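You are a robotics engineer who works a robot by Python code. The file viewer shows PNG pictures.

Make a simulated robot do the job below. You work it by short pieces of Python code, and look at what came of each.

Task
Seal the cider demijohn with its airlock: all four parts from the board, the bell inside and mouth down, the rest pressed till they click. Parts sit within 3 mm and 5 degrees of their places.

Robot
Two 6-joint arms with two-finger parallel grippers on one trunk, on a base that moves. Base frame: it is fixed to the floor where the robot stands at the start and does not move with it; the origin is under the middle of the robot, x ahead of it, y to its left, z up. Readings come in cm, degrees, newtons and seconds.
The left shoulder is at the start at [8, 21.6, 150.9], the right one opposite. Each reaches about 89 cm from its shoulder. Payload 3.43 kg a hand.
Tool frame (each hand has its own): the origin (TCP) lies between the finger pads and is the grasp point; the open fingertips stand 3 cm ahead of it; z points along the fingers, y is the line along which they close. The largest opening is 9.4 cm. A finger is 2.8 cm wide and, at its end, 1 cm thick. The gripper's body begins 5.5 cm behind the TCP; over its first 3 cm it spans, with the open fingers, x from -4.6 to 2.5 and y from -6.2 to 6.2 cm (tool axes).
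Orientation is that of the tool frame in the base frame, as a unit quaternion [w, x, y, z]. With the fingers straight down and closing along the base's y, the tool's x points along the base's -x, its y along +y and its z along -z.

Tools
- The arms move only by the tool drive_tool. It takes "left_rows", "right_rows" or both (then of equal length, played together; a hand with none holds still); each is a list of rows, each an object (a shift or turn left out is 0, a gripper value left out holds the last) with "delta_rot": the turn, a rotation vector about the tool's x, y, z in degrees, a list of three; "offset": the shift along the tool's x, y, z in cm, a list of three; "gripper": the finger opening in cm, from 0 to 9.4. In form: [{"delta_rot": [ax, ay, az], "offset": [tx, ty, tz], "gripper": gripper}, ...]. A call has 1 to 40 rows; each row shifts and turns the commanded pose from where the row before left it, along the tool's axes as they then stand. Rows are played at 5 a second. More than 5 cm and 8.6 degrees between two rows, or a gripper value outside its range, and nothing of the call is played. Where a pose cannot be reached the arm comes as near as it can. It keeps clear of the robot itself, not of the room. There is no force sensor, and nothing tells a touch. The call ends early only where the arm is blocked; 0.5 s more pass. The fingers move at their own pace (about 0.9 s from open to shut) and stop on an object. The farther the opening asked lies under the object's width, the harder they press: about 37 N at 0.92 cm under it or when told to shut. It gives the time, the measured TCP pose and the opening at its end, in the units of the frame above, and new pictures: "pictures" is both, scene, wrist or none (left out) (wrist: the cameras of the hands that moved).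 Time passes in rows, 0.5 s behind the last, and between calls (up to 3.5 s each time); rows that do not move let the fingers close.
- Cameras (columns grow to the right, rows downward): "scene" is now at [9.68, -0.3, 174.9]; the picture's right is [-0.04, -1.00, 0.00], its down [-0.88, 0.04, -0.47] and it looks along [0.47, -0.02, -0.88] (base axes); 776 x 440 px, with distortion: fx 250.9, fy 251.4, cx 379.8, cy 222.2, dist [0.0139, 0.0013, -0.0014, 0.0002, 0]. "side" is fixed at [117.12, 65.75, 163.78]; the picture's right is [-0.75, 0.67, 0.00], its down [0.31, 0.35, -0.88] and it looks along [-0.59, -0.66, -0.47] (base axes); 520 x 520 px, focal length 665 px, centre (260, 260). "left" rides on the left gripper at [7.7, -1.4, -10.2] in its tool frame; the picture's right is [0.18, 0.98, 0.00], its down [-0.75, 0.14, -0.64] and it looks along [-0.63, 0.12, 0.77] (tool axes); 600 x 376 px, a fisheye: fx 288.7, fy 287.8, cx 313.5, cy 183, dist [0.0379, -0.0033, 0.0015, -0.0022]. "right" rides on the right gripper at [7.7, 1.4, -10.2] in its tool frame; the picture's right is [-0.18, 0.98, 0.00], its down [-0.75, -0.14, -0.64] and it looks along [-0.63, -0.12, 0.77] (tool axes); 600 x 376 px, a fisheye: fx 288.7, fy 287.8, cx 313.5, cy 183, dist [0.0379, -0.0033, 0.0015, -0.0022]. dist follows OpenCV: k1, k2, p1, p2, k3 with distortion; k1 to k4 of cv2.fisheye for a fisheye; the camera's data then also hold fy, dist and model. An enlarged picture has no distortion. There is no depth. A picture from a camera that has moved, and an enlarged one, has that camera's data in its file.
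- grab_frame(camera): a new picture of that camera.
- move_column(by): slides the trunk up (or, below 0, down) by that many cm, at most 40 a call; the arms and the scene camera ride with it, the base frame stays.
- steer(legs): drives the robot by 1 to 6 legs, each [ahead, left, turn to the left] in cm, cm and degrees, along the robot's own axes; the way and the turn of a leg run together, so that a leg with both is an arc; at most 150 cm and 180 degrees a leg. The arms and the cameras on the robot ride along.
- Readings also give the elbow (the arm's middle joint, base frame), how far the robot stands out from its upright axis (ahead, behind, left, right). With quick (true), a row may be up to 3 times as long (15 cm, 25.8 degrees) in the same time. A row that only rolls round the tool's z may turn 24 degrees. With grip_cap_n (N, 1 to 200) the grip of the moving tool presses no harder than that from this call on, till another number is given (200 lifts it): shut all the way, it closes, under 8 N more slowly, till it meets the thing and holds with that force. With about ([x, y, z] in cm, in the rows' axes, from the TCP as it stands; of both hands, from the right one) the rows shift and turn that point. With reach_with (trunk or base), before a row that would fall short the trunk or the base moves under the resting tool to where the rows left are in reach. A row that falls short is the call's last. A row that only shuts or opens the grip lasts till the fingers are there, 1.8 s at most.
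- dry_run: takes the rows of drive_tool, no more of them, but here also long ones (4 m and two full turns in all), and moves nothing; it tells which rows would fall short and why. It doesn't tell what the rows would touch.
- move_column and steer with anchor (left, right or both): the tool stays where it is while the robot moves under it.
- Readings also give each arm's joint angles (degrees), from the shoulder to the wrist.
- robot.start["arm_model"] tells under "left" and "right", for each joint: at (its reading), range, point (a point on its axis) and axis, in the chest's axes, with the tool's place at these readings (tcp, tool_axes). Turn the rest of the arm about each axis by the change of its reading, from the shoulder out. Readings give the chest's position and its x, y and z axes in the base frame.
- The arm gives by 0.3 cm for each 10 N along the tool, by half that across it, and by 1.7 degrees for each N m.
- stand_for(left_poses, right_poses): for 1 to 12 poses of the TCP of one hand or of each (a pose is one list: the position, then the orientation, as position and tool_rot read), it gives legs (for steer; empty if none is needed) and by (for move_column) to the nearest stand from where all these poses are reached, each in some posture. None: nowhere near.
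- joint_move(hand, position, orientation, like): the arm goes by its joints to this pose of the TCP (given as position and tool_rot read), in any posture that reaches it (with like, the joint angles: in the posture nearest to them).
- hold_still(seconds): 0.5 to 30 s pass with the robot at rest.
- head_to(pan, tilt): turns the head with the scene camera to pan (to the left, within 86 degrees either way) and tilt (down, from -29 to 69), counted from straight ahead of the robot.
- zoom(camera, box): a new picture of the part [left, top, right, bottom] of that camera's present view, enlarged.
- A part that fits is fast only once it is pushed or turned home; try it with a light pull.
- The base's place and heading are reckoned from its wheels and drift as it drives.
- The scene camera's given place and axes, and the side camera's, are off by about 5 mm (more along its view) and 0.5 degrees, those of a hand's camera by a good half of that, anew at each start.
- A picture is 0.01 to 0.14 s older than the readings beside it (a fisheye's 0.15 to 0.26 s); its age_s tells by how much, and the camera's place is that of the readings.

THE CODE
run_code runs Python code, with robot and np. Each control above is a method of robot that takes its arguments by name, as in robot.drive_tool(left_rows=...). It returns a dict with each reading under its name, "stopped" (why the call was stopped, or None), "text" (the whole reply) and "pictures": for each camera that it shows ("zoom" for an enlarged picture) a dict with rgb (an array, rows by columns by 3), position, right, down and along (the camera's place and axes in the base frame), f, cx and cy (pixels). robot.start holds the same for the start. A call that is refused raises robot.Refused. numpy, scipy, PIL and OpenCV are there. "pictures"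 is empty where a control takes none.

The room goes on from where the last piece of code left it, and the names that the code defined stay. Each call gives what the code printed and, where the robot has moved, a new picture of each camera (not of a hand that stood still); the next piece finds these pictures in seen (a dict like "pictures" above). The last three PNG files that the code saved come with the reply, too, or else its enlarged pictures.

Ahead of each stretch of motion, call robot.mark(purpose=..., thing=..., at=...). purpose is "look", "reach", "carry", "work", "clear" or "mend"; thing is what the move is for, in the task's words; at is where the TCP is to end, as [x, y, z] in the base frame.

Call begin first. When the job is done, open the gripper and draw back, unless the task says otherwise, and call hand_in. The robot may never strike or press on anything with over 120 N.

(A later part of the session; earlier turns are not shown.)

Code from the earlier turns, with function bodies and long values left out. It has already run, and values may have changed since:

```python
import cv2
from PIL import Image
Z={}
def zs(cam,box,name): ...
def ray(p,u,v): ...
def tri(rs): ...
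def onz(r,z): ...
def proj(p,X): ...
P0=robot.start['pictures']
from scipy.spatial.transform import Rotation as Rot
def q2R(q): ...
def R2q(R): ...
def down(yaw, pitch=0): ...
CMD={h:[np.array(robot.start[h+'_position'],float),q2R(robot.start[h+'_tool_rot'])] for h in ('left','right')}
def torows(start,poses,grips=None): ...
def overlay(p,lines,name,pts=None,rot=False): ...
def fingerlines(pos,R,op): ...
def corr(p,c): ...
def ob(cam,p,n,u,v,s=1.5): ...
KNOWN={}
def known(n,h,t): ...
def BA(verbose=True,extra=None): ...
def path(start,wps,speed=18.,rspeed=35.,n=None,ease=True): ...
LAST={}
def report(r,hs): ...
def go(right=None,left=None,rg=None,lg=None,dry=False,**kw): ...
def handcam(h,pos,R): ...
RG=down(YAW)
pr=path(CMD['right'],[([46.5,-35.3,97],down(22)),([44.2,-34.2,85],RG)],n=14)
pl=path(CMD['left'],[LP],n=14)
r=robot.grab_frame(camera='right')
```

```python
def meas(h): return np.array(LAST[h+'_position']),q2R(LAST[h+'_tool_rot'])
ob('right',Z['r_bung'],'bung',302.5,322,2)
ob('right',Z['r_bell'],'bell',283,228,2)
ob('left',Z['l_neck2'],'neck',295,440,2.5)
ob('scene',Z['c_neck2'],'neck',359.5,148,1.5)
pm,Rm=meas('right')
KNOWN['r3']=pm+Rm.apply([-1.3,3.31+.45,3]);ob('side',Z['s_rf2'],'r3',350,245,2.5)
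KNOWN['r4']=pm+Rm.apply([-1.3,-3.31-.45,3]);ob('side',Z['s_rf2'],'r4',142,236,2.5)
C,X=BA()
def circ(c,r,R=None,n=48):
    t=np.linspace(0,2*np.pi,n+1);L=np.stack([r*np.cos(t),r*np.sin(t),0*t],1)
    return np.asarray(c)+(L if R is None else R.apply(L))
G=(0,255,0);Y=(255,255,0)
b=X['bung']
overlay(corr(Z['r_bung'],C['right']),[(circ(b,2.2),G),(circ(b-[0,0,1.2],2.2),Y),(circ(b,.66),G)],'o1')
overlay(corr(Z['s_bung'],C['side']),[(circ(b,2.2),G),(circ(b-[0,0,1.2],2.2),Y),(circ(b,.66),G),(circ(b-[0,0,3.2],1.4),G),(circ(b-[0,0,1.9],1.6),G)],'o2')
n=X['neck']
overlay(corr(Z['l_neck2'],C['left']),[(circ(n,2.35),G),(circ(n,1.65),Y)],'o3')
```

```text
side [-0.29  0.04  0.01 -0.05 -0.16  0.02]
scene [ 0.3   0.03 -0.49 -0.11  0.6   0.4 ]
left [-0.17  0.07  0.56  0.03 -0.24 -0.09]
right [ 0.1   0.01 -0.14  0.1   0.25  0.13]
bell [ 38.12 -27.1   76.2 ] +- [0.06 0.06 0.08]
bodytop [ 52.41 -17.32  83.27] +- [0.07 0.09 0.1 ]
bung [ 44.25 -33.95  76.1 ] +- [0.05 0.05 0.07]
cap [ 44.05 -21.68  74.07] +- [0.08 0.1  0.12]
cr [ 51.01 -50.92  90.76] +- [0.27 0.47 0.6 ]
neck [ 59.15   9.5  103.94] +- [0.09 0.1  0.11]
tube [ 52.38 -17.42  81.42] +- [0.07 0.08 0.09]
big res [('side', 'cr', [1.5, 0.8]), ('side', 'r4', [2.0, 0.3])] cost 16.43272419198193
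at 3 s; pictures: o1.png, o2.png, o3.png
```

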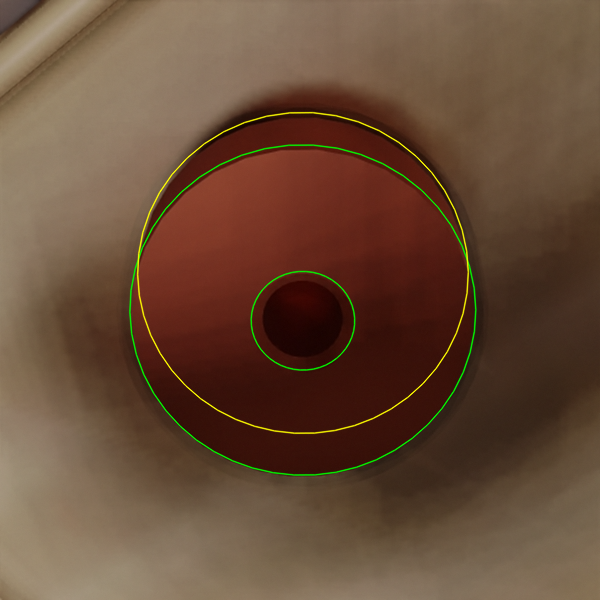

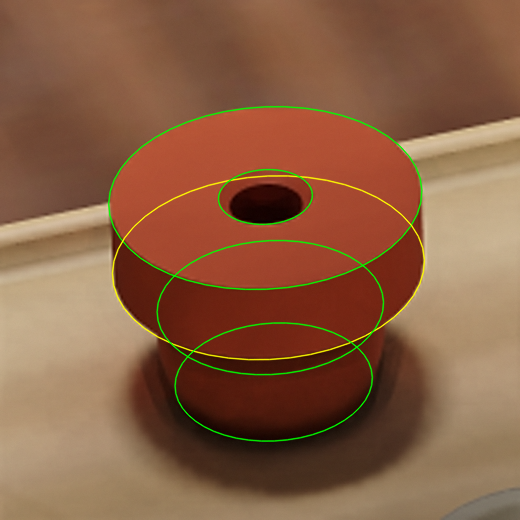

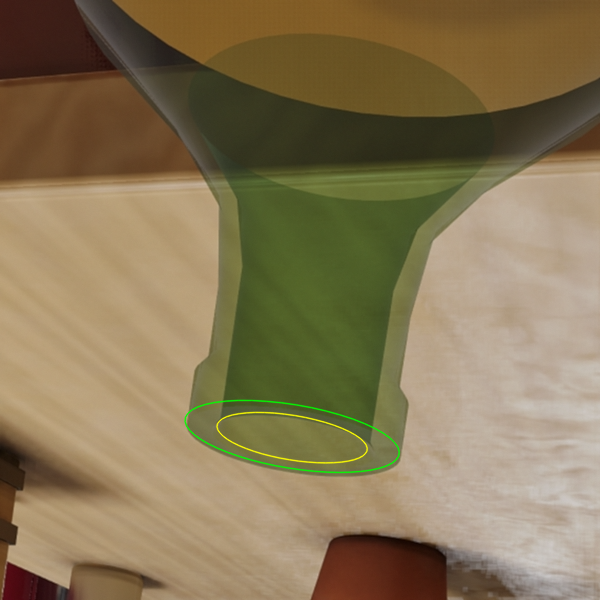

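```python
def tgt(p,h='right'):
    # commanded position that gives measured p, with the present free-air bias
    return np.asarray(p,float)-(np.array(LAST[h+'_position'])-CMD[h][0])
t=tgt([44.25,-33.95,78.1])
ps=path(CMD['right'],[(t,RG)],speed=9)
r=go(ps,rg=list(np.linspace(6.3,5.6,2))+[None]*(len(ps)-2))
p=zs('side',[167,300,254,387],'s_g1');pm,Rm=meas('right')
overlay(corr(p,C['side']),fingerlines(pm,Rm,LAST['right_opening']),'s_g1o')
p=zs('right',[230,90,400,230],'r_g1')
```

```text
right t 4.7 cmd [ 44.4  -33.93  78.29] meas [ 44.34 -34.06  78.37] diff [-0.06 -0.13  0.08] rot err [ 0.19 -0.17 -0.06] open 5.6 q [19.0, 12.5, 0.0, 51.0, 0.3, -63.4, -63.1] chest [0.01, 0.02, 150.93] stopped None
s_g1 (520, 520, 3) {'position': array([117.12,  65.75, 163.78]), 'right': array([-0.75,  0.67,  0.  ]), 'down': array([ 0.31,  0.35, -0.88]), 'along': array([-0.59, -0.66, -0.47]), 'f': 3974.8, 'cx': 555.9, 'cy': -239.1, 'age_s': 0.023}
r_g1 (600, 600, 3) {'position': array([ 37.58, -38.26,  88.42]), 'right': array([-0.55,  0.83,  0.  ]), 'down': array([0.64, 0.42, 0.64]), 'along': array([ 0.54,  0.36, -0.76]), 'f': 960.6, 'cx': 294.2, 'cy': 383.3, 'age_s': 0.235}
at 5 s; pictures: scene, right, side, s_g1.png, s_g1o.png, r_g1.png
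```

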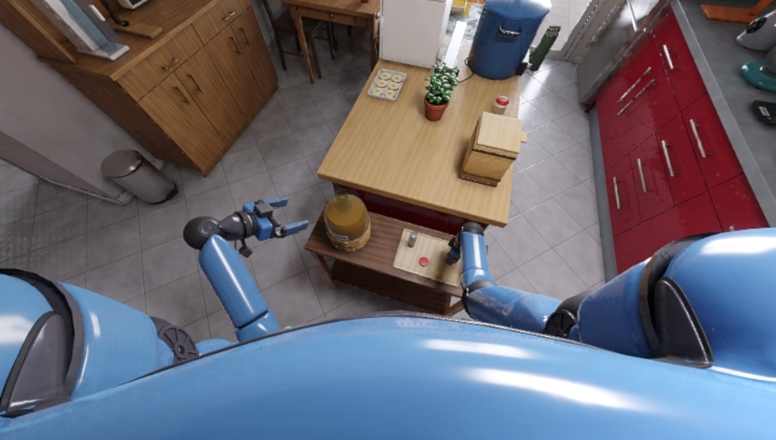

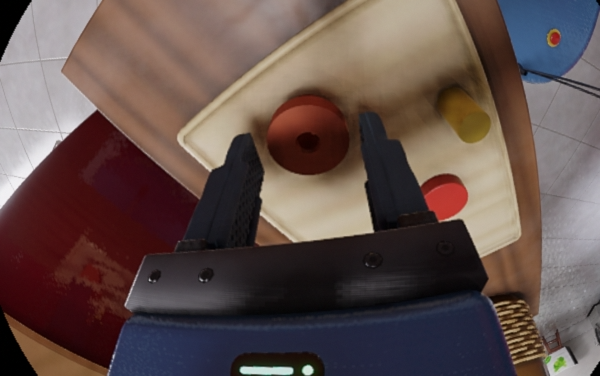

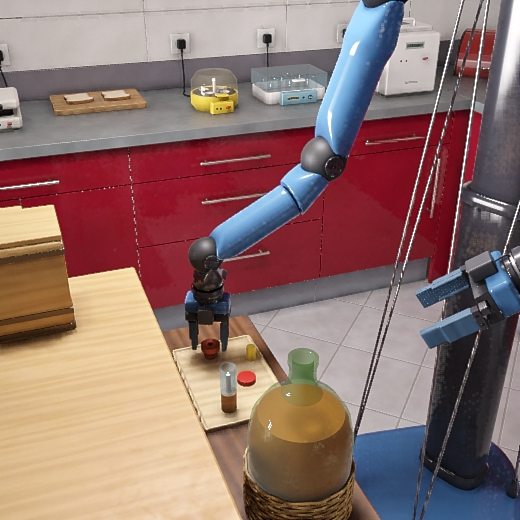

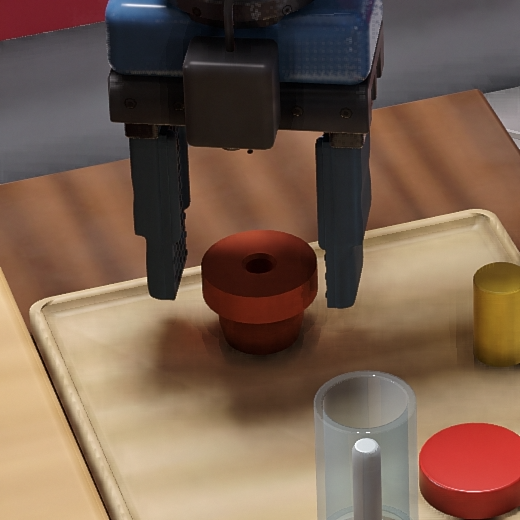

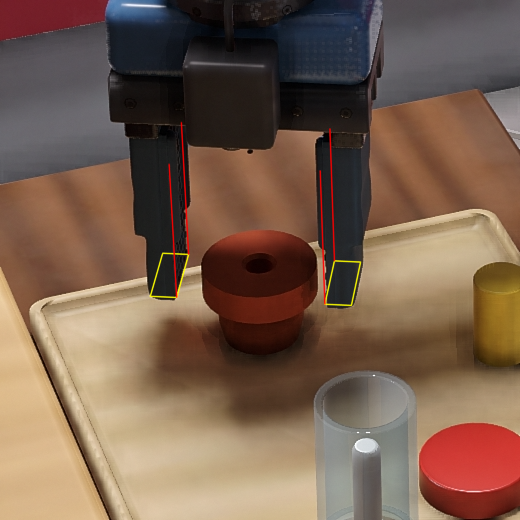

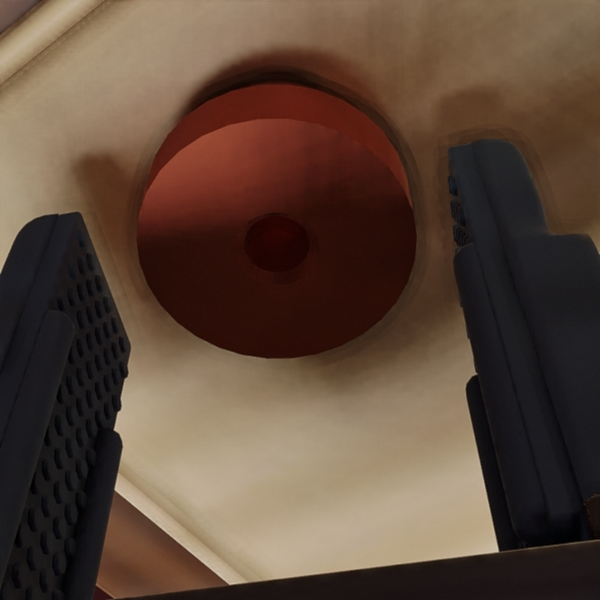

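```python
ob('right',Z['r_g1'],'bung',277,246.5,2)
C,X=BA()
pm,Rm=meas('right')
pc=corr(Z['r_g1'],C['right'])
def toolcam(p,h='right'):
    # same picture expressed in the tool frame (nominal mount + correction)
    q=dict(p);s=1 if h=='right' else -1
    pm,Rm=meas(h)
    q['position']=np.array([7.7,1.4*s,-10.2])
    for k in ('right','down','along'): q[k]=Rm.inv().apply(np.array(p[k]))
    return q
print(Rm.inv().apply(Z['r_g1']['position']-pm),[Rm.inv().apply(np.array(Z['r_g1'][k])).round(4) for k in ('right','down','along')])
print('bung in tool',Rm.inv().apply(X['bung']-pm), RG.inv().apply(X['bung']-CMD['right'][0]))
tc=corr(toolcam(Z['r_g1']),C['right'])
o,d=ray(tc,277,246.5)
for z in (2,2.1,2.2,2.3): print(o+d*(z-o[2])/d[2])
overlay(tc,fingerlines(np.zeros(3),Rot.identity(),5.6)+[(circ(o+d*(2.15-o[2])/d[2],2.17),G)],'o1')
```

```text
side [-0.32 -0.03 -0.12 -0.08 -0.14 -0.02]
scene [ 0.28  0.03 -0.54 -0.13  0.6   0.43]
left [-0.15  0.06  0.57  0.03 -0.24 -0.08]
right [ 0.15  0.11 -0.25  0.33  0.04  0.16]
bell [ 38.1  -27.07  76.17] +- [0.06 0.06 0.08]
bodytop [ 52.39 -17.31  83.23] +- [0.07 0.09 0.1 ]
bung [ 44.21 -33.99  76.  ] +- [0.05 0.05 0.07]
cap [ 44.03 -21.66  74.01] +- [0.08 0.1  0.12]
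cr [ 50.93 -51.08  90.63] +- [0.27 0.47 0.6 ]
neck [ 59.14   9.52 103.95] +- [0.09 0.1  0.11]
tube [ 52.34 -17.39  81.39] +- [0.06 0.07 0.08]
big res [('side', 'cr', [1.5, 0.8]), ('right', 'bung', [0.4, -3.0]), ('side', 'r4', [1.8, -0.1]), ('right', 'bung', [0.2, 3.5])] cost 29.756565804388803
[  7.74   1.67 -10.08] [array([-0.18,  0.98,  0.  ]), array([-0.75, -0.14, -0.64]), array([-0.63, -0.12,  0.77])]
bung in tool [0.05 0.14 2.37] [0.18 0.09 2.29]
[ 0.29 -0.08  2.  ]
[ 0.23 -0.09  2.1 ]
[ 0.17 -0.11  2.2 ]
[ 0.11 -0.12  2.3 ]
at 5 s; pictures: o1.png
```

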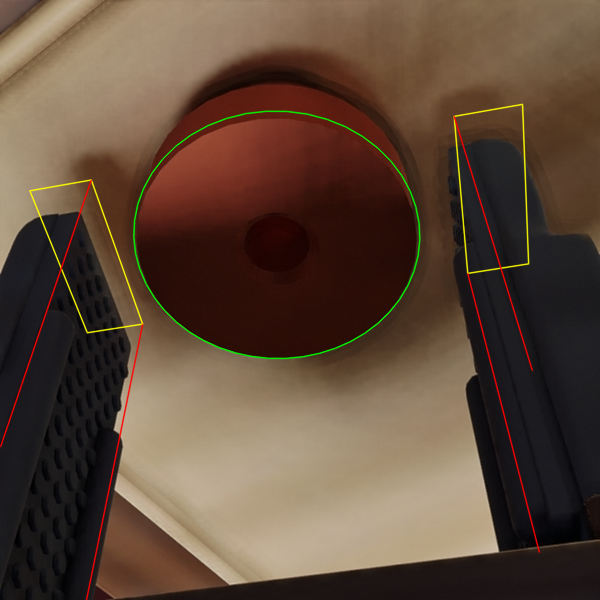

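```python
t=CMD['right'][0]+RG.apply([0.1,0.12,0.2])
r=go([(t,RG),(t,RG)],rg=[5.2,0.0])
p=zs('right',[230,90,400,230],'r_g2')
p=zs('side',[167,300,254,387],'s_g2')
```

```text
right t 6.4 cmd [ 44.24 -33.91  78.09] meas [ 44.02 -33.94  78.06] diff [-0.22 -0.03 -0.03] rot err [ 0.26 -0.02 -0.06] open 4.28 q [19.0, 12.5, 0.0, 50.6, 0.2, -63.1, -63.1] chest [-0.03, 0.03, 150.93] stopped None
r_g2 (600, 600, 3) {'position': array([ 37.45, -38.23,  88.32]), 'right': array([-0.55,  0.83,  0.  ]), 'down': array([0.64, 0.42, 0.64]), 'along': array([ 0.54,  0.36, -0.76]), 'f': 960.6, 'cx': 294.2, 'cy': 383.3, 'age_s': 0.213}
s_g2 (520, 520, 3) {'position': array([117.12,  65.75, 163.78]), 'right': array([-0.75,  0.67,  0.  ]), 'down': array([ 0.31,  0.35, -0.88]), 'along': array([-0.59, -0.66, -0.47]), 'f': 3974.8, 'cx': 555.9, 'cy': -239.1, 'age_s': 0.035}
at 6 s; pictures: scene, right, side, r_g2.png, s_g2.png
```

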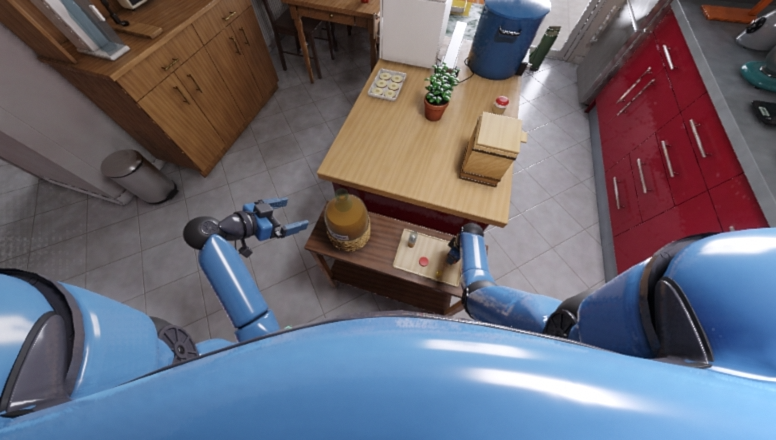

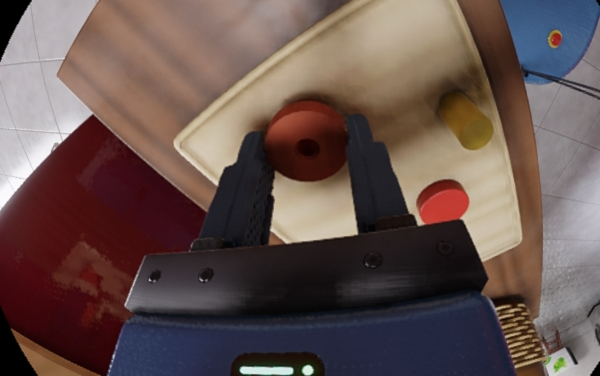

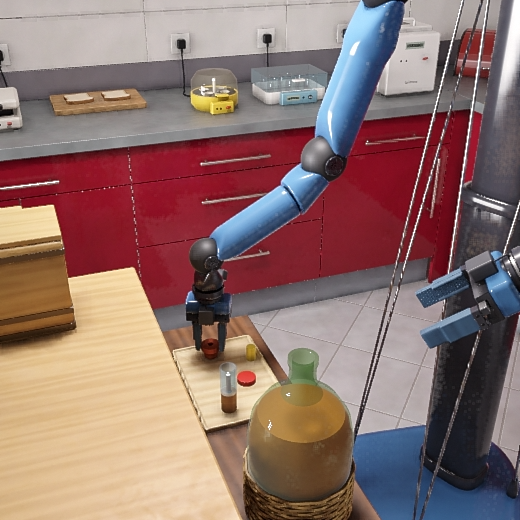

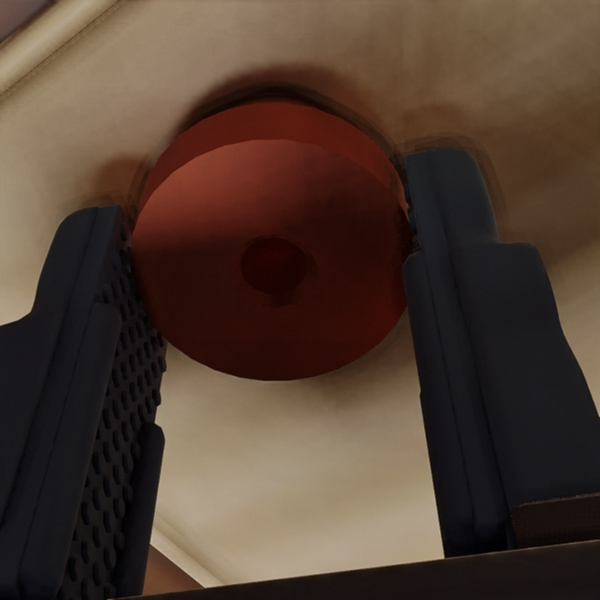

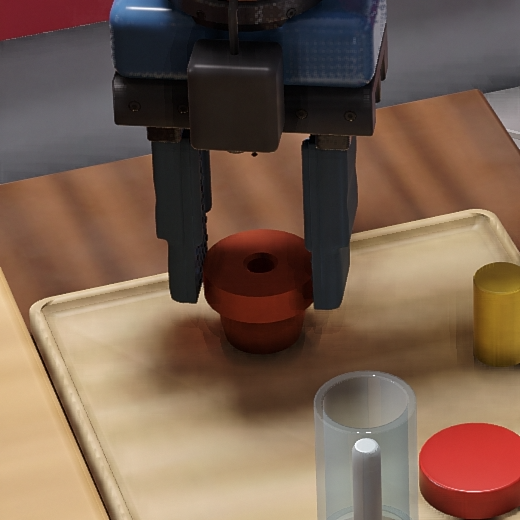

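```python
NECK=X['neck'].copy()
hov=np.array([NECK[0]+0.12,NECK[1]+0.05,110.2])
c=CMD['right'][0]
ps=path(CMD['right'],[(c+[0,0,5],RG),([49.5,-21,99],RG),([56.3,-0.5,109.8],RG),(hov,RG)],speed=19)
print(len(ps))
r=go(ps,dry=True)
if 'every row' in r['text']:
    robot.mark(purpose='carry',thing='bung',at=[float(hov[0]),float(hov[1]),107.1])
    r=go(ps)
    p=zs('side',[260,310,347,397],'s_h1')
    p=zs('left',[270,40,370,140],'l_h1')
    p=zs('right',[230,70,400,210],'r_h1')
```

```text
21
every row is in reach
right t 11.0 cmd [ 59.26   9.57 110.2 ] meas [ 59.09   9.76 110.  ] diff [-0.17  0.19 -0.2 ] rot err [-0.11 -0.04  0.05] open 4.28 q [-31.5, 44.5, 0.0, 57.6, -0.1, -102.0, -12.5] chest [0.0, 0.06, 150.93] stopped None
s_h1 (520, 520, 3) {'position': array([117.12,  65.75, 163.78]), 'right': array([-0.75,  0.67,  0.  ]), 'down': array([ 0.31,  0.35, -0.88]), 'along': array([-0.59, -0.66, -0.47]), 'f': 3974.8, 'cx': 0.0, 'cy': -298.9, 'age_s': 0.024}
l_h1 (600, 600, 3) {'position': array([ 36.75,  32.46, 112.81]), 'right': array([ 0.68,  0.71, -0.15]), 'down': array([0.05, 0.16, 0.99]), 'along': array([ 0.73, -0.68,  0.08]), 'f': 1527.8, 'cx': 261.6, 'cy': 829.9, 'age_s': 0.207}
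r_h1 (600, 600, 3) {'position': array([ 52.43,   5.48, 120.4 ]), 'right': array([-0.55,  0.83, -0.  ]), 'down': array([0.64, 0.42, 0.64]), 'along': array([ 0.54,  0.35, -0.77]), 'f': 945.8, 'cx': 294.3, 'cy': 454.4, 'age_s': 0.236}
at 11 s; pictures: scene, right, side, s_h1.png, l_h1.png, r_h1.png
```

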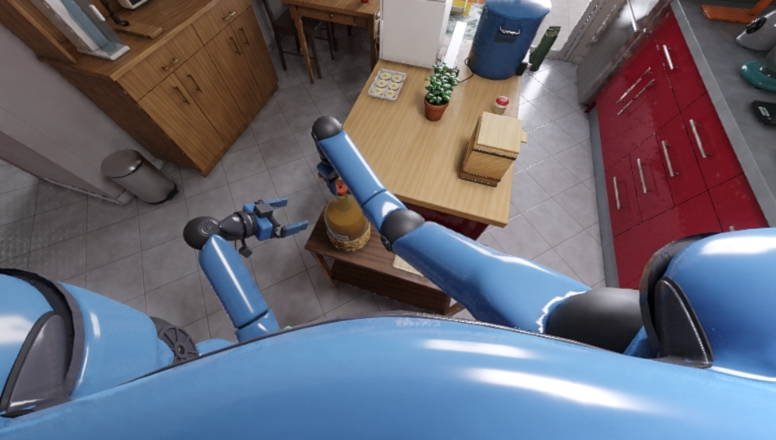

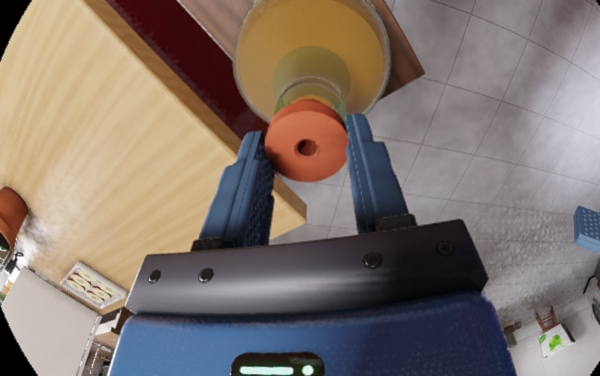

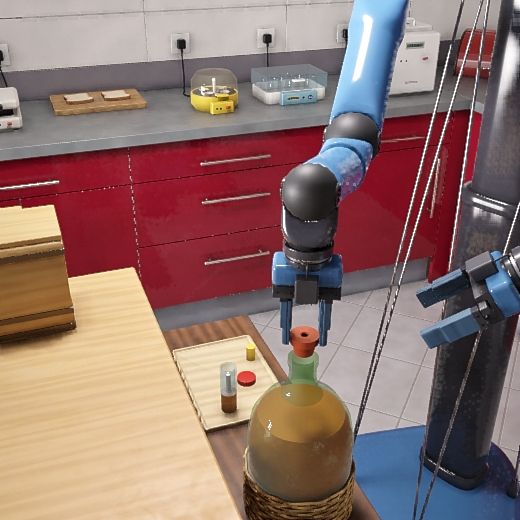

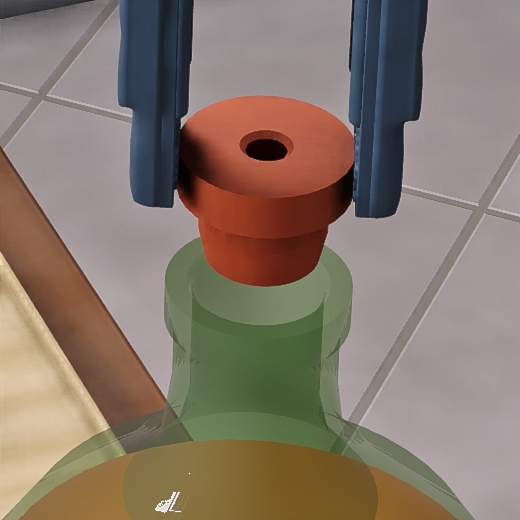

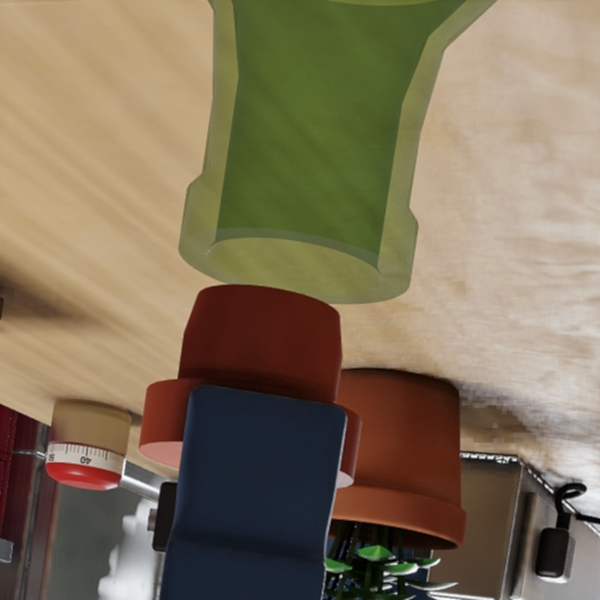

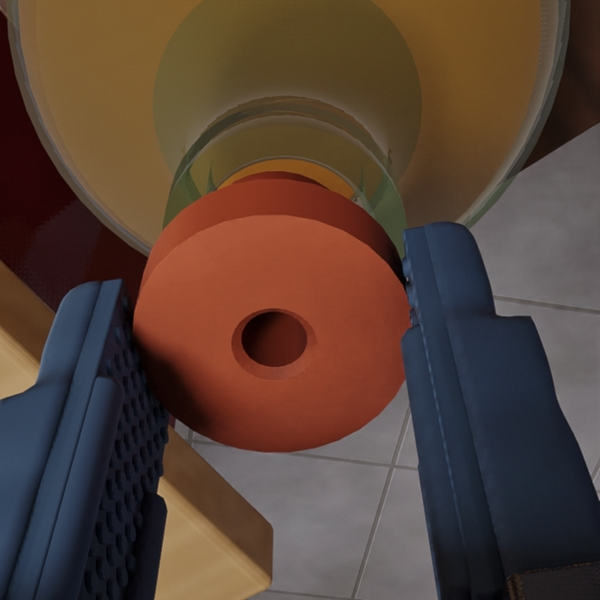

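```python
def rect(p,cam,ax,z0,z1,name,half=3.5,ppc=100,grid=True,gain=1.0):
    q=corr(p,C[cam]);v=np.array([ax[0],ax[1],0])-np.array([*q['position'][:2],0]);v/=np.linalg.norm(v)
    e=np.array([v[1],-v[0],0])  # picture right
    W=int(2*half*ppc);H=int((z1-z0)*ppc)
    s=(np.arange(W)+.5)/ppc-half;z=z1-(np.arange(H)+.5)/ppc
    S,ZZ=np.meshgrid(s,z)
    Xw=np.array([ax[0],ax[1],0])+S[...,None]*e+ZZ[...,None]*np.array([0,0,1.])
    uv=proj(q,Xw.reshape(-1,3)).reshape(H,W,2).astype(np.float32)-0.5
    im=cv2.remap(np.ascontiguousarray(p['rgb']),uv[...,0],uv[...,1],cv2.INTER_CUBIC)
    im=np.clip(im.astype(float)*gain,0,255).astype(np.uint8)
    raw=im.copy()
    if grid:
        for k in range(int(np.ceil(z0)),int(z1)+1):
            y=int((z1-k)*ppc);cv2.line(im,(0,y),(25,y),(255,255,0),1);cv2.line(im,(W-25,y),(W,y),(255,255,0),1);cv2.putText(im,str(k),(28,y+4),0,0.4,(255,255,0),1)
        for y in range(0,H,12): cv2.line(im,(W//2,y),(W//2,y+3),(255,255,0),1)
    if name: Image.fromarray(im).save(name+'.png')
    return dict(im=im,raw=raw,e=e,z1=z1,ppc=ppc,half=half)
A=rect(Z['s_h1'],'side',NECK,101,110,'o1');B=rect(Z['l_h1'],'left',NECK,101,110,'o2')
print(A['e'],B['e'])
```

```text
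[-0.69  0.72  0.  ] [-0.71 -0.7   0.  ]
at 11 s; pictures: o1.png, o2.png
```

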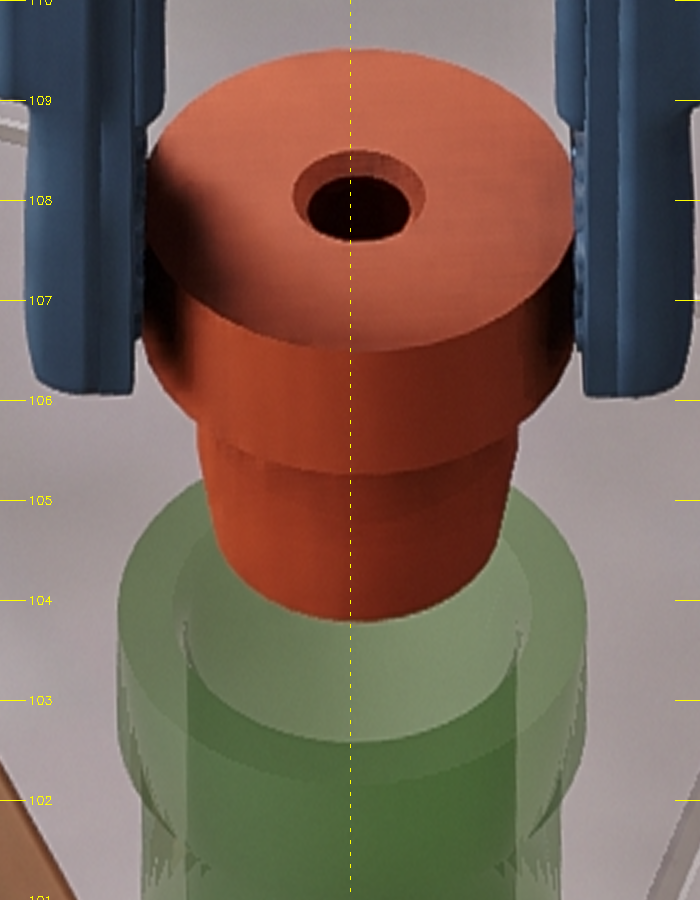

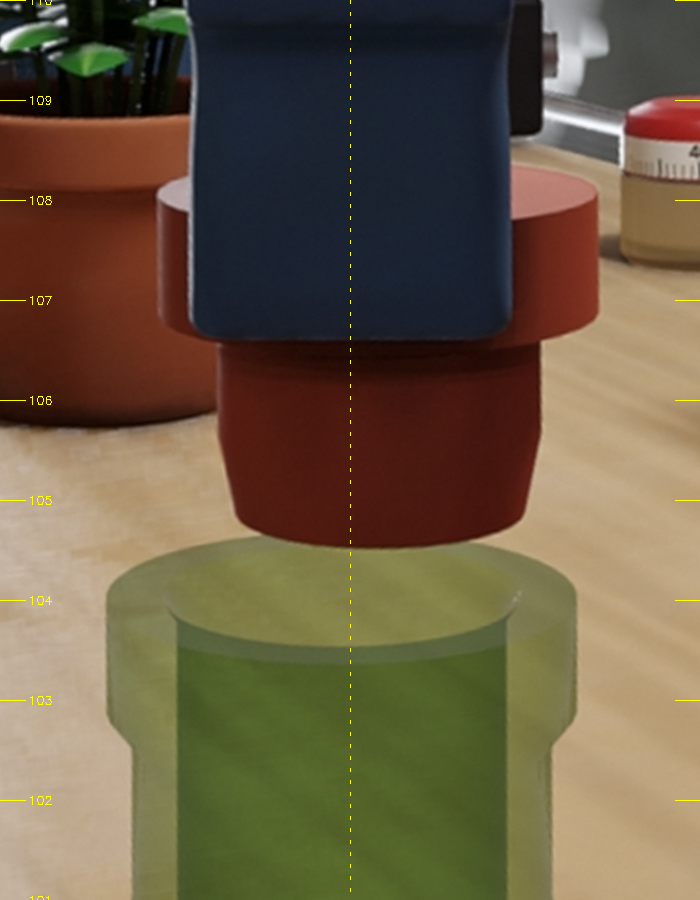

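```python
EA,EB=A['e'],B['e']
c=CMD['right'][0]-0.06*EA-0.37*EB
ps=[(c+[0,0,-dz],RG) for dz in (0.2,0.6,1.1,1.6,2.1,2.5,2.8)]
r=go(ps)
def look2(z0,z1,tag,half=3.5,gain=1.0,ppc=80):
    zc=(z0+z1)/2;out=[]
    for cam in ('side','left'):
        ref=P0['side'] if cam=='side' else handcam('left',*CMD['left'])
        uv=proj(corr(ref,C[cam]),[[*NECK[:2],z0],[*NECK[:2],z1]]);m=uv.mean(0)
        h=max(abs(uv[0,1]-uv[1,1])/2+6,43.5 if cam=='side' else 50)
        box=[m[0]-h,max(0,m[1]-h),m[0]+h,max(0,m[1]-h)+2*h]
        p=robot.zoom(camera=cam,box=[int(round(v)) for v in box])['pictures']['zoom'];Z[cam+'_'+tag]=p
        if cam=='left' and 'LREF' in globals():
            for k in ('position','right','down','along'): p[k]=LREF[k]
        out.append(rect(p,cam,NECK,z0,z1,None,half=half,ppc=ppc,gain=gain))
    Image.fromarray(np.hstack([o['im'] for o in out])).save('v_'+tag+'.png')
    return out
LREF=Z['l_h1']
o=look2(101,109,'b2',ppc=100)
```

```text
right t 12.6 cmd [ 59.57   9.78 107.4 ] meas [ 59.4    9.68 107.38] diff [-0.17 -0.1  -0.02] rot err [-0.04  0.11  0.05] open 4.28 q [-31.4, 44.9, 0.0, 51.8, 0.0, -96.9, -12.6] chest [-0.18, 0.17, 150.86] stopped None
at 13 s; pictures: scene, right, side, v_b2.png
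```

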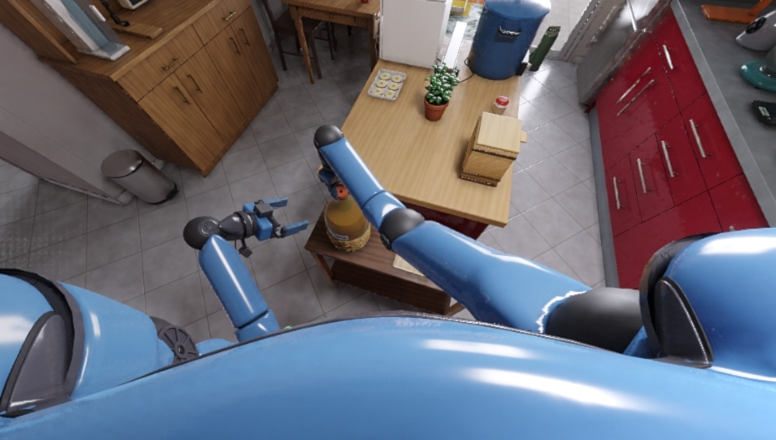

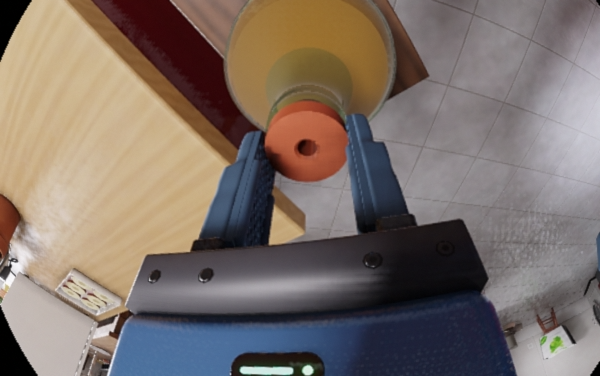

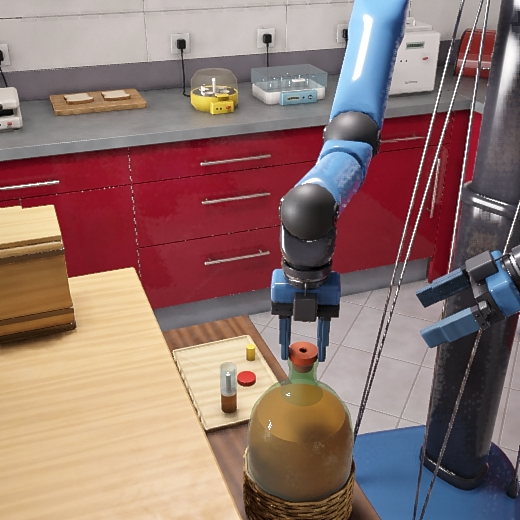

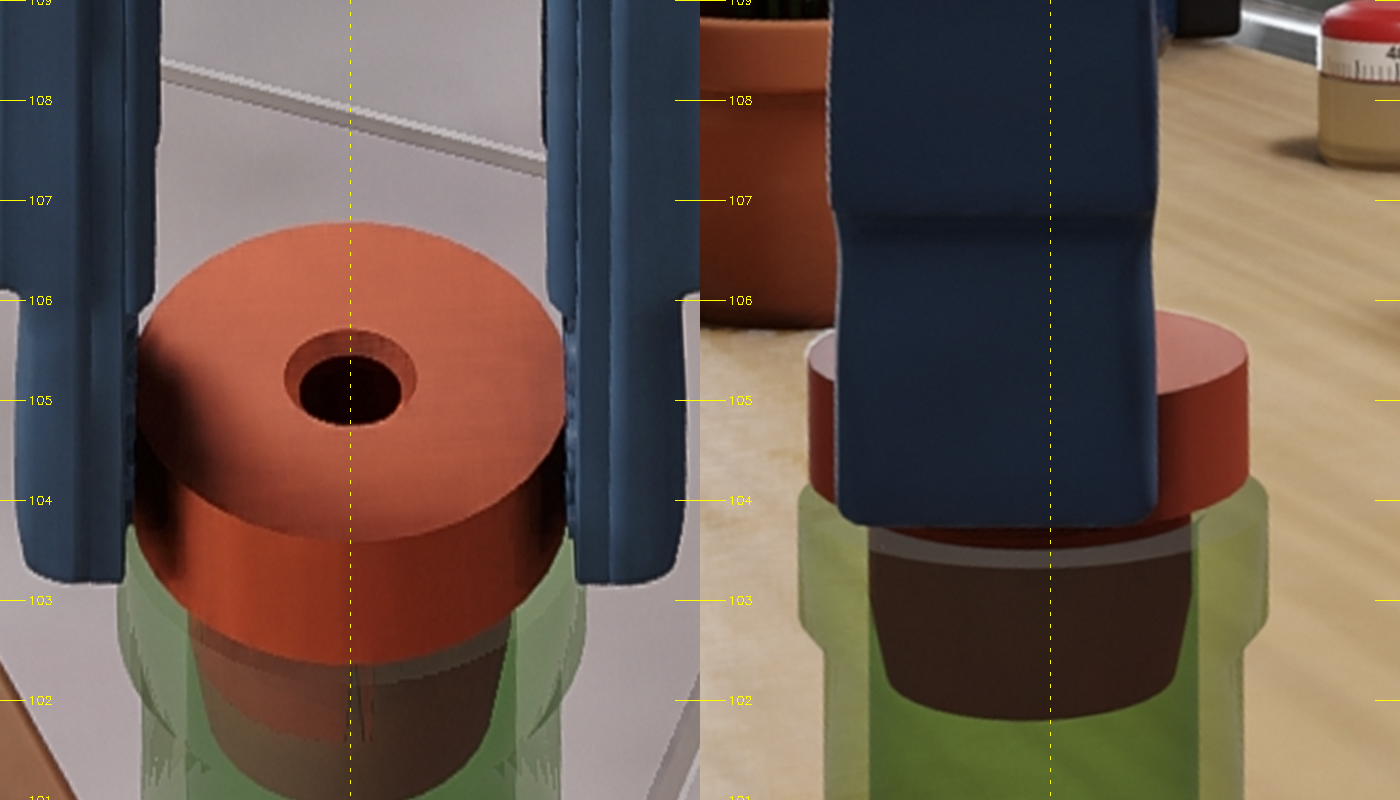

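```python
robot.mark(purpose='work',thing='bung',at=[59.4,9.7,107.1])
c0=CMD['right'][0].copy()
ps=[(c0+[0,0,-dz],RG) for dz in (0.25,0.5,0.75,1.0,1.0)]
r=go(ps)
o=look2(101,109,'b3',ppc=100)
```

```text
right t 13.6 cmd [ 59.57   9.78 106.4 ] meas [ 59.14   9.76 107.34] diff [-0.43 -0.02  0.94] rot err [0.   0.   0.05] open 4.28 q [-31.4, 45.5, 0.0, 50.2, 0.0, -95.8, -12.6] chest [-0.53, -0.16, 150.85] stopped None
at 14 s; pictures: scene, side, v_b3.png
```

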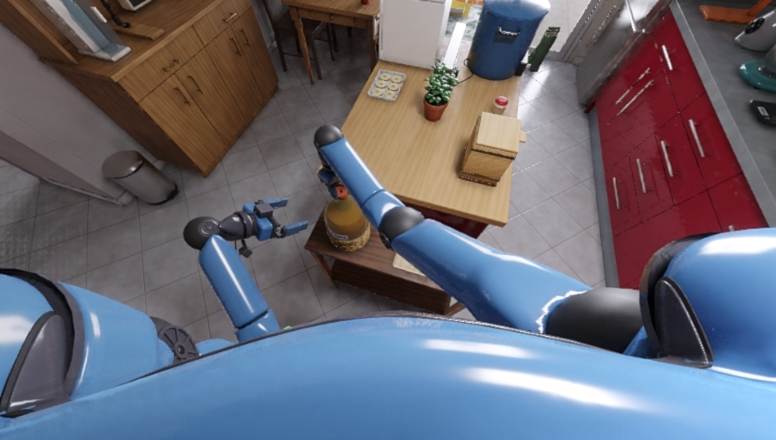

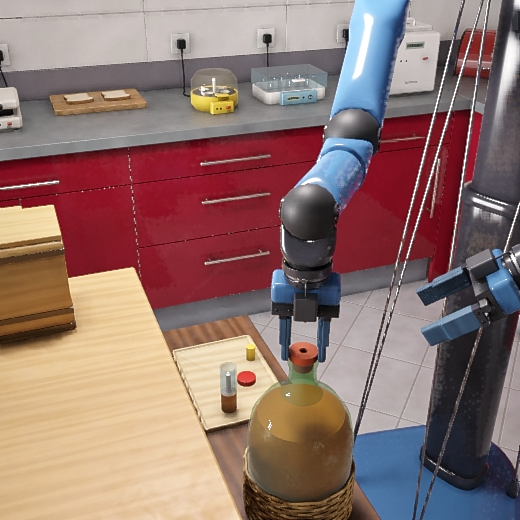

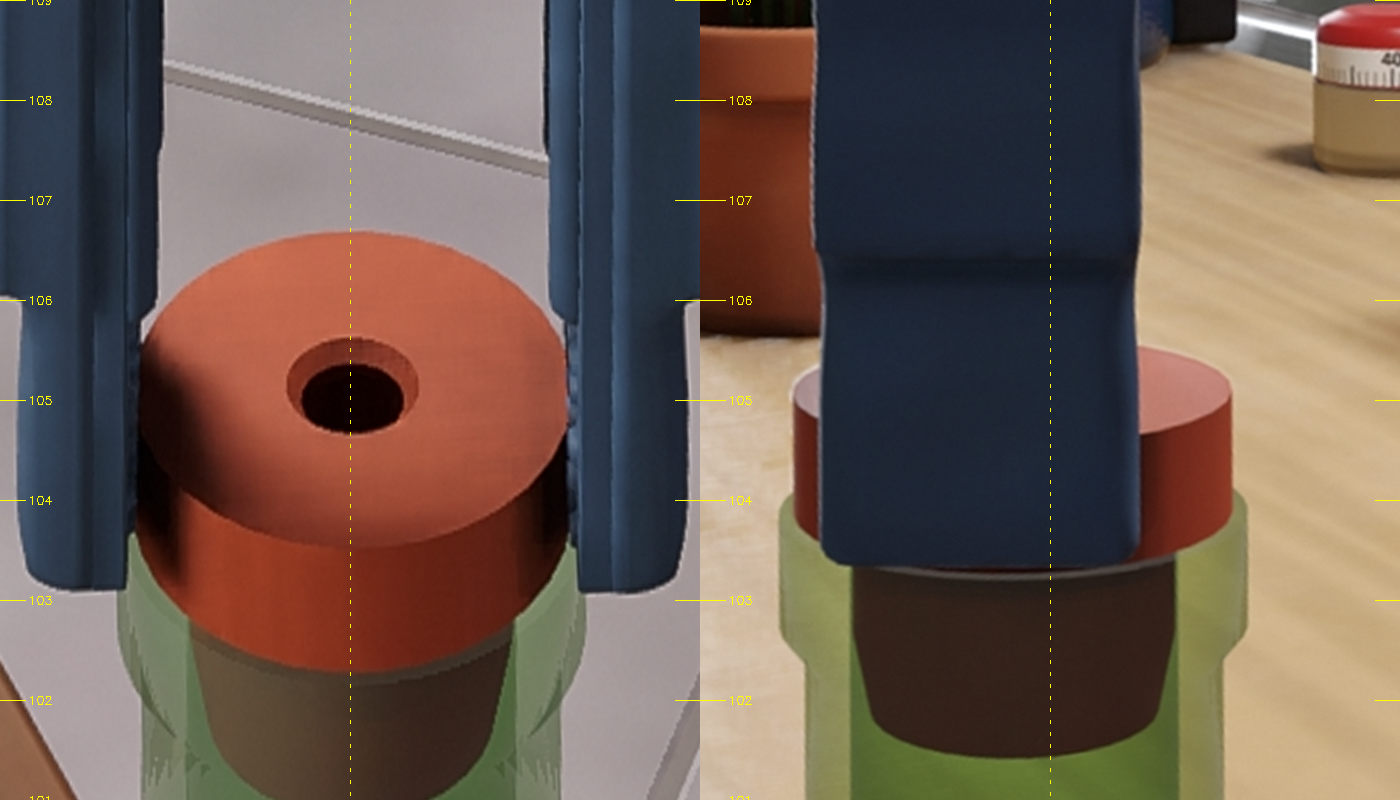

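```python
ps=[(np.array([c0[0],c0[1],z]),RG) for z in (106.8,107.2,107.5,107.7,107.7)]
r=go(ps)
o=look2(101,109,'b4',ppc=100)
```

```text
right t 14.7 cmd [ 59.57   9.78 107.7 ] meas [ 59.15   9.76 107.34] diff [-0.42 -0.02 -0.36] rot err [-0.15  0.06 -0.1 ] open 4.28 q [-31.4, 44.8, 0.0, 52.0, 0.0, -97.0, -12.5] chest [-0.04, -0.09, 150.73] stopped None
at 15 s; pictures: scene, left, side, v_b4.png
```

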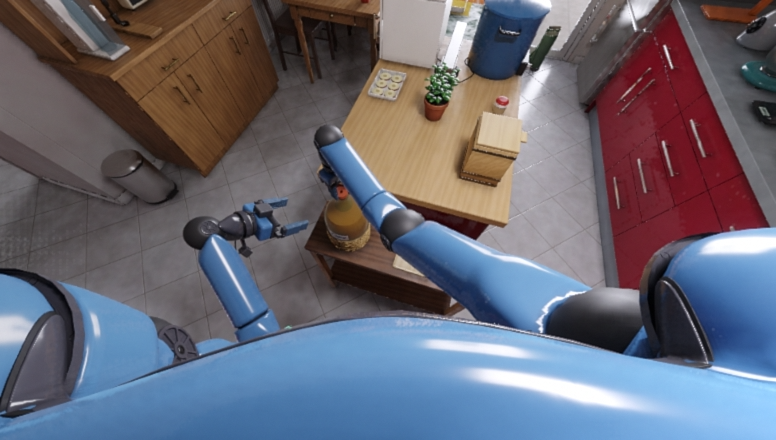

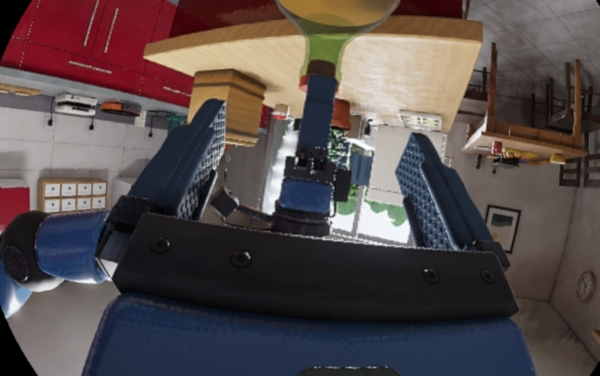

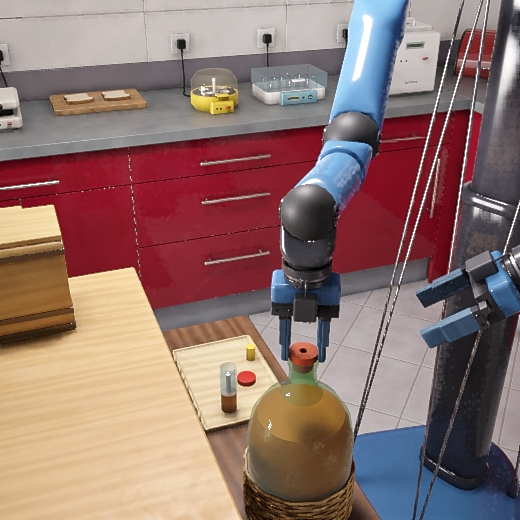

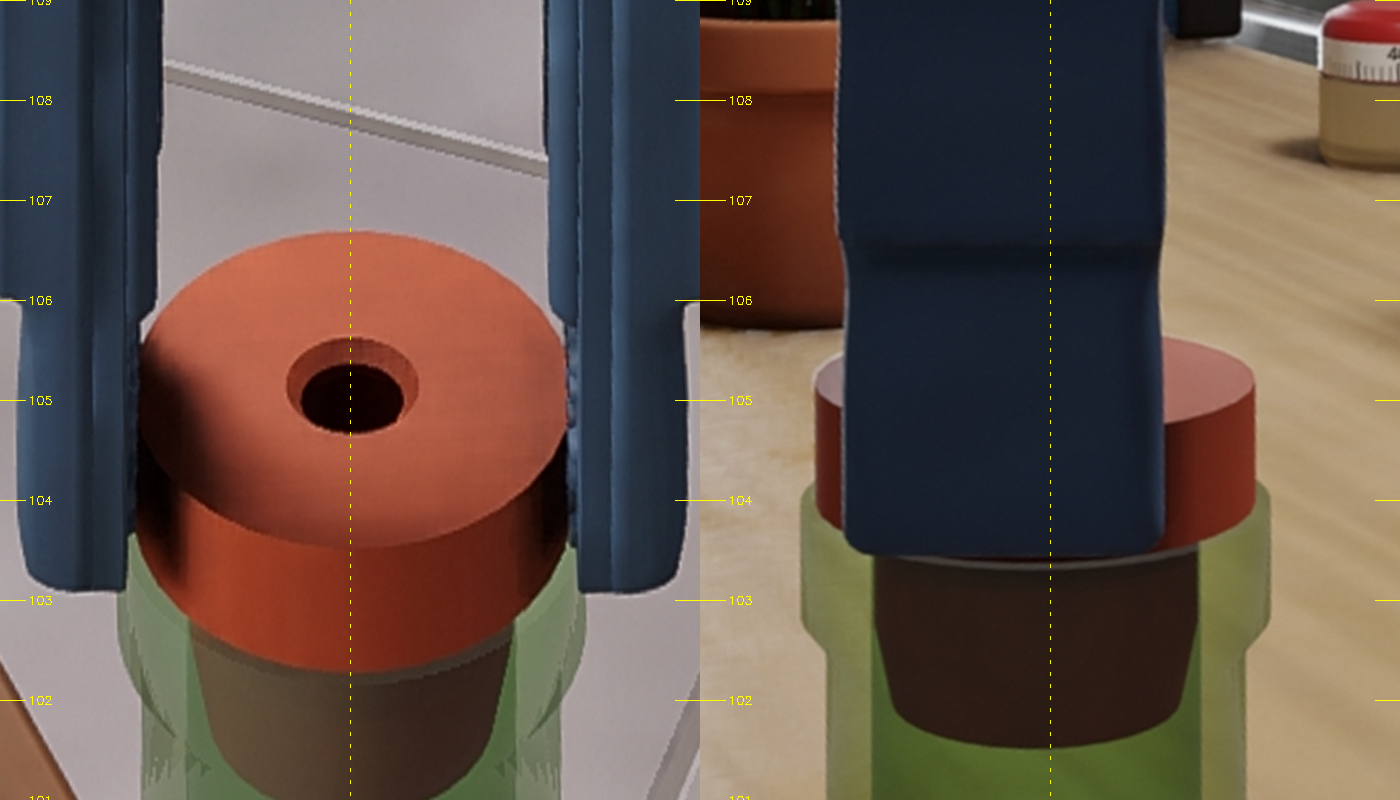

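```python
BODY=np.array([52.37,-17.35,83.23])
c=CMD['right'][0].copy()
p1=[(np.array([c[0],c[1],107.4]),RG),(np.array([c[0],c[1],107.4]),RG)]
up=np.array([c[0],c[1],110.6])
p2=path(p1[-1],[(up,RG)],n=3)
pre=np.array([BODY[0]+0.15,BODY[1]+0.03,88.0])
p23=path(p1[-1],[(up,RG),([56.5,0,109.5],RG),([53,-14,100],RG),(pre,RG)],speed=18)
for p,_ in p23: print(p)
r=go(p1+p23,dry=True)
if 'every row' in r['text']:
    robot.mark(purpose='clear',thing='bung',at=[float(v) for v in up])
    r=go(p1,rg=[None,6.0])
    robot.mark(purpose='reach',thing='airlock body',at=[52.4,-17.35,82.2])
    r=go(p23)
    p=zs('right',[240,50,380,190],'r_b1')
    p=zs('side',[185,330,272,417],'s_b1')
    o=look2(101,109,'b5',ppc=100)
```

```text
[ 59.57   9.78 108.05]
[ 59.57   9.78 109.91]
[ 59.48   9.51 110.58]
[ 58.57   6.72 110.33]
[ 57.22   2.45 109.87]
[ 56.21  -1.06 109.25]
[ 55.33  -4.32 108.04]
[ 54.48  -7.58 106.23]
[ 53.74 -10.54 104.02]
[ 53.2  -12.92 101.6 ]
[ 52.92 -14.48  99.09]
[ 52.73 -15.73  96.13]
[ 52.6  -16.68  92.84]
[ 52.54 -17.15  90.2 ]
[ 52.52 -17.29  88.56]
[ 52.52 -17.32  88.  ]
every row is in reach
right t 16.3 cmd [ 59.57   9.78 107.4 ] meas [ 59.47   9.82 107.35] diff [-0.1   0.04 -0.05] rot err [ 0.   0.  -0.1] open 5.97 q [-31.3, 45.2, 0.0, 51.3, 0.0, -96.6, -12.6] chest [0.11, 0.02, 150.78] stopped None
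right t 19.9 cmd [ 52.52 -17.32  88.  ] meas [ 52.34 -17.38  87.97] diff [-0.18 -0.06 -0.03] rot err [-0.04  0.11 -0.1 ] open 5.97 q [-5.4, 16.6, 0.0, 64.2, -0.1, -81.0, -38.5] chest [0.06, -0.02, 150.78] stopped None
r_b1 (600, 600, 3) {'position': array([ 45.79, -21.64,  98.05]), 'right': array([-0.55,  0.84,  0.  ]), 'down': array([0.64, 0.42, 0.64]), 'along': array([ 0.53,  0.35, -0.77]), 'f': 1134.2, 'cx': 315.5, 'cy': 571.4, 'age_s': 0.213}
s_b1 (520, 520, 3) {'position': array([117.12,  65.75, 163.78]), 'right': array([-0.75,  0.67,  0.  ]), 'down': array([ 0.31,  0.35, -0.88]), 'along': array([-0.59, -0.66, -0.47]), 'f': 3974.8, 'cx': 448.3, 'cy': -418.4, 'age_s': 0.034}
at 20 s; pictures: scene, right, side, r_b1.png, s_b1.png, v_b5.png
```

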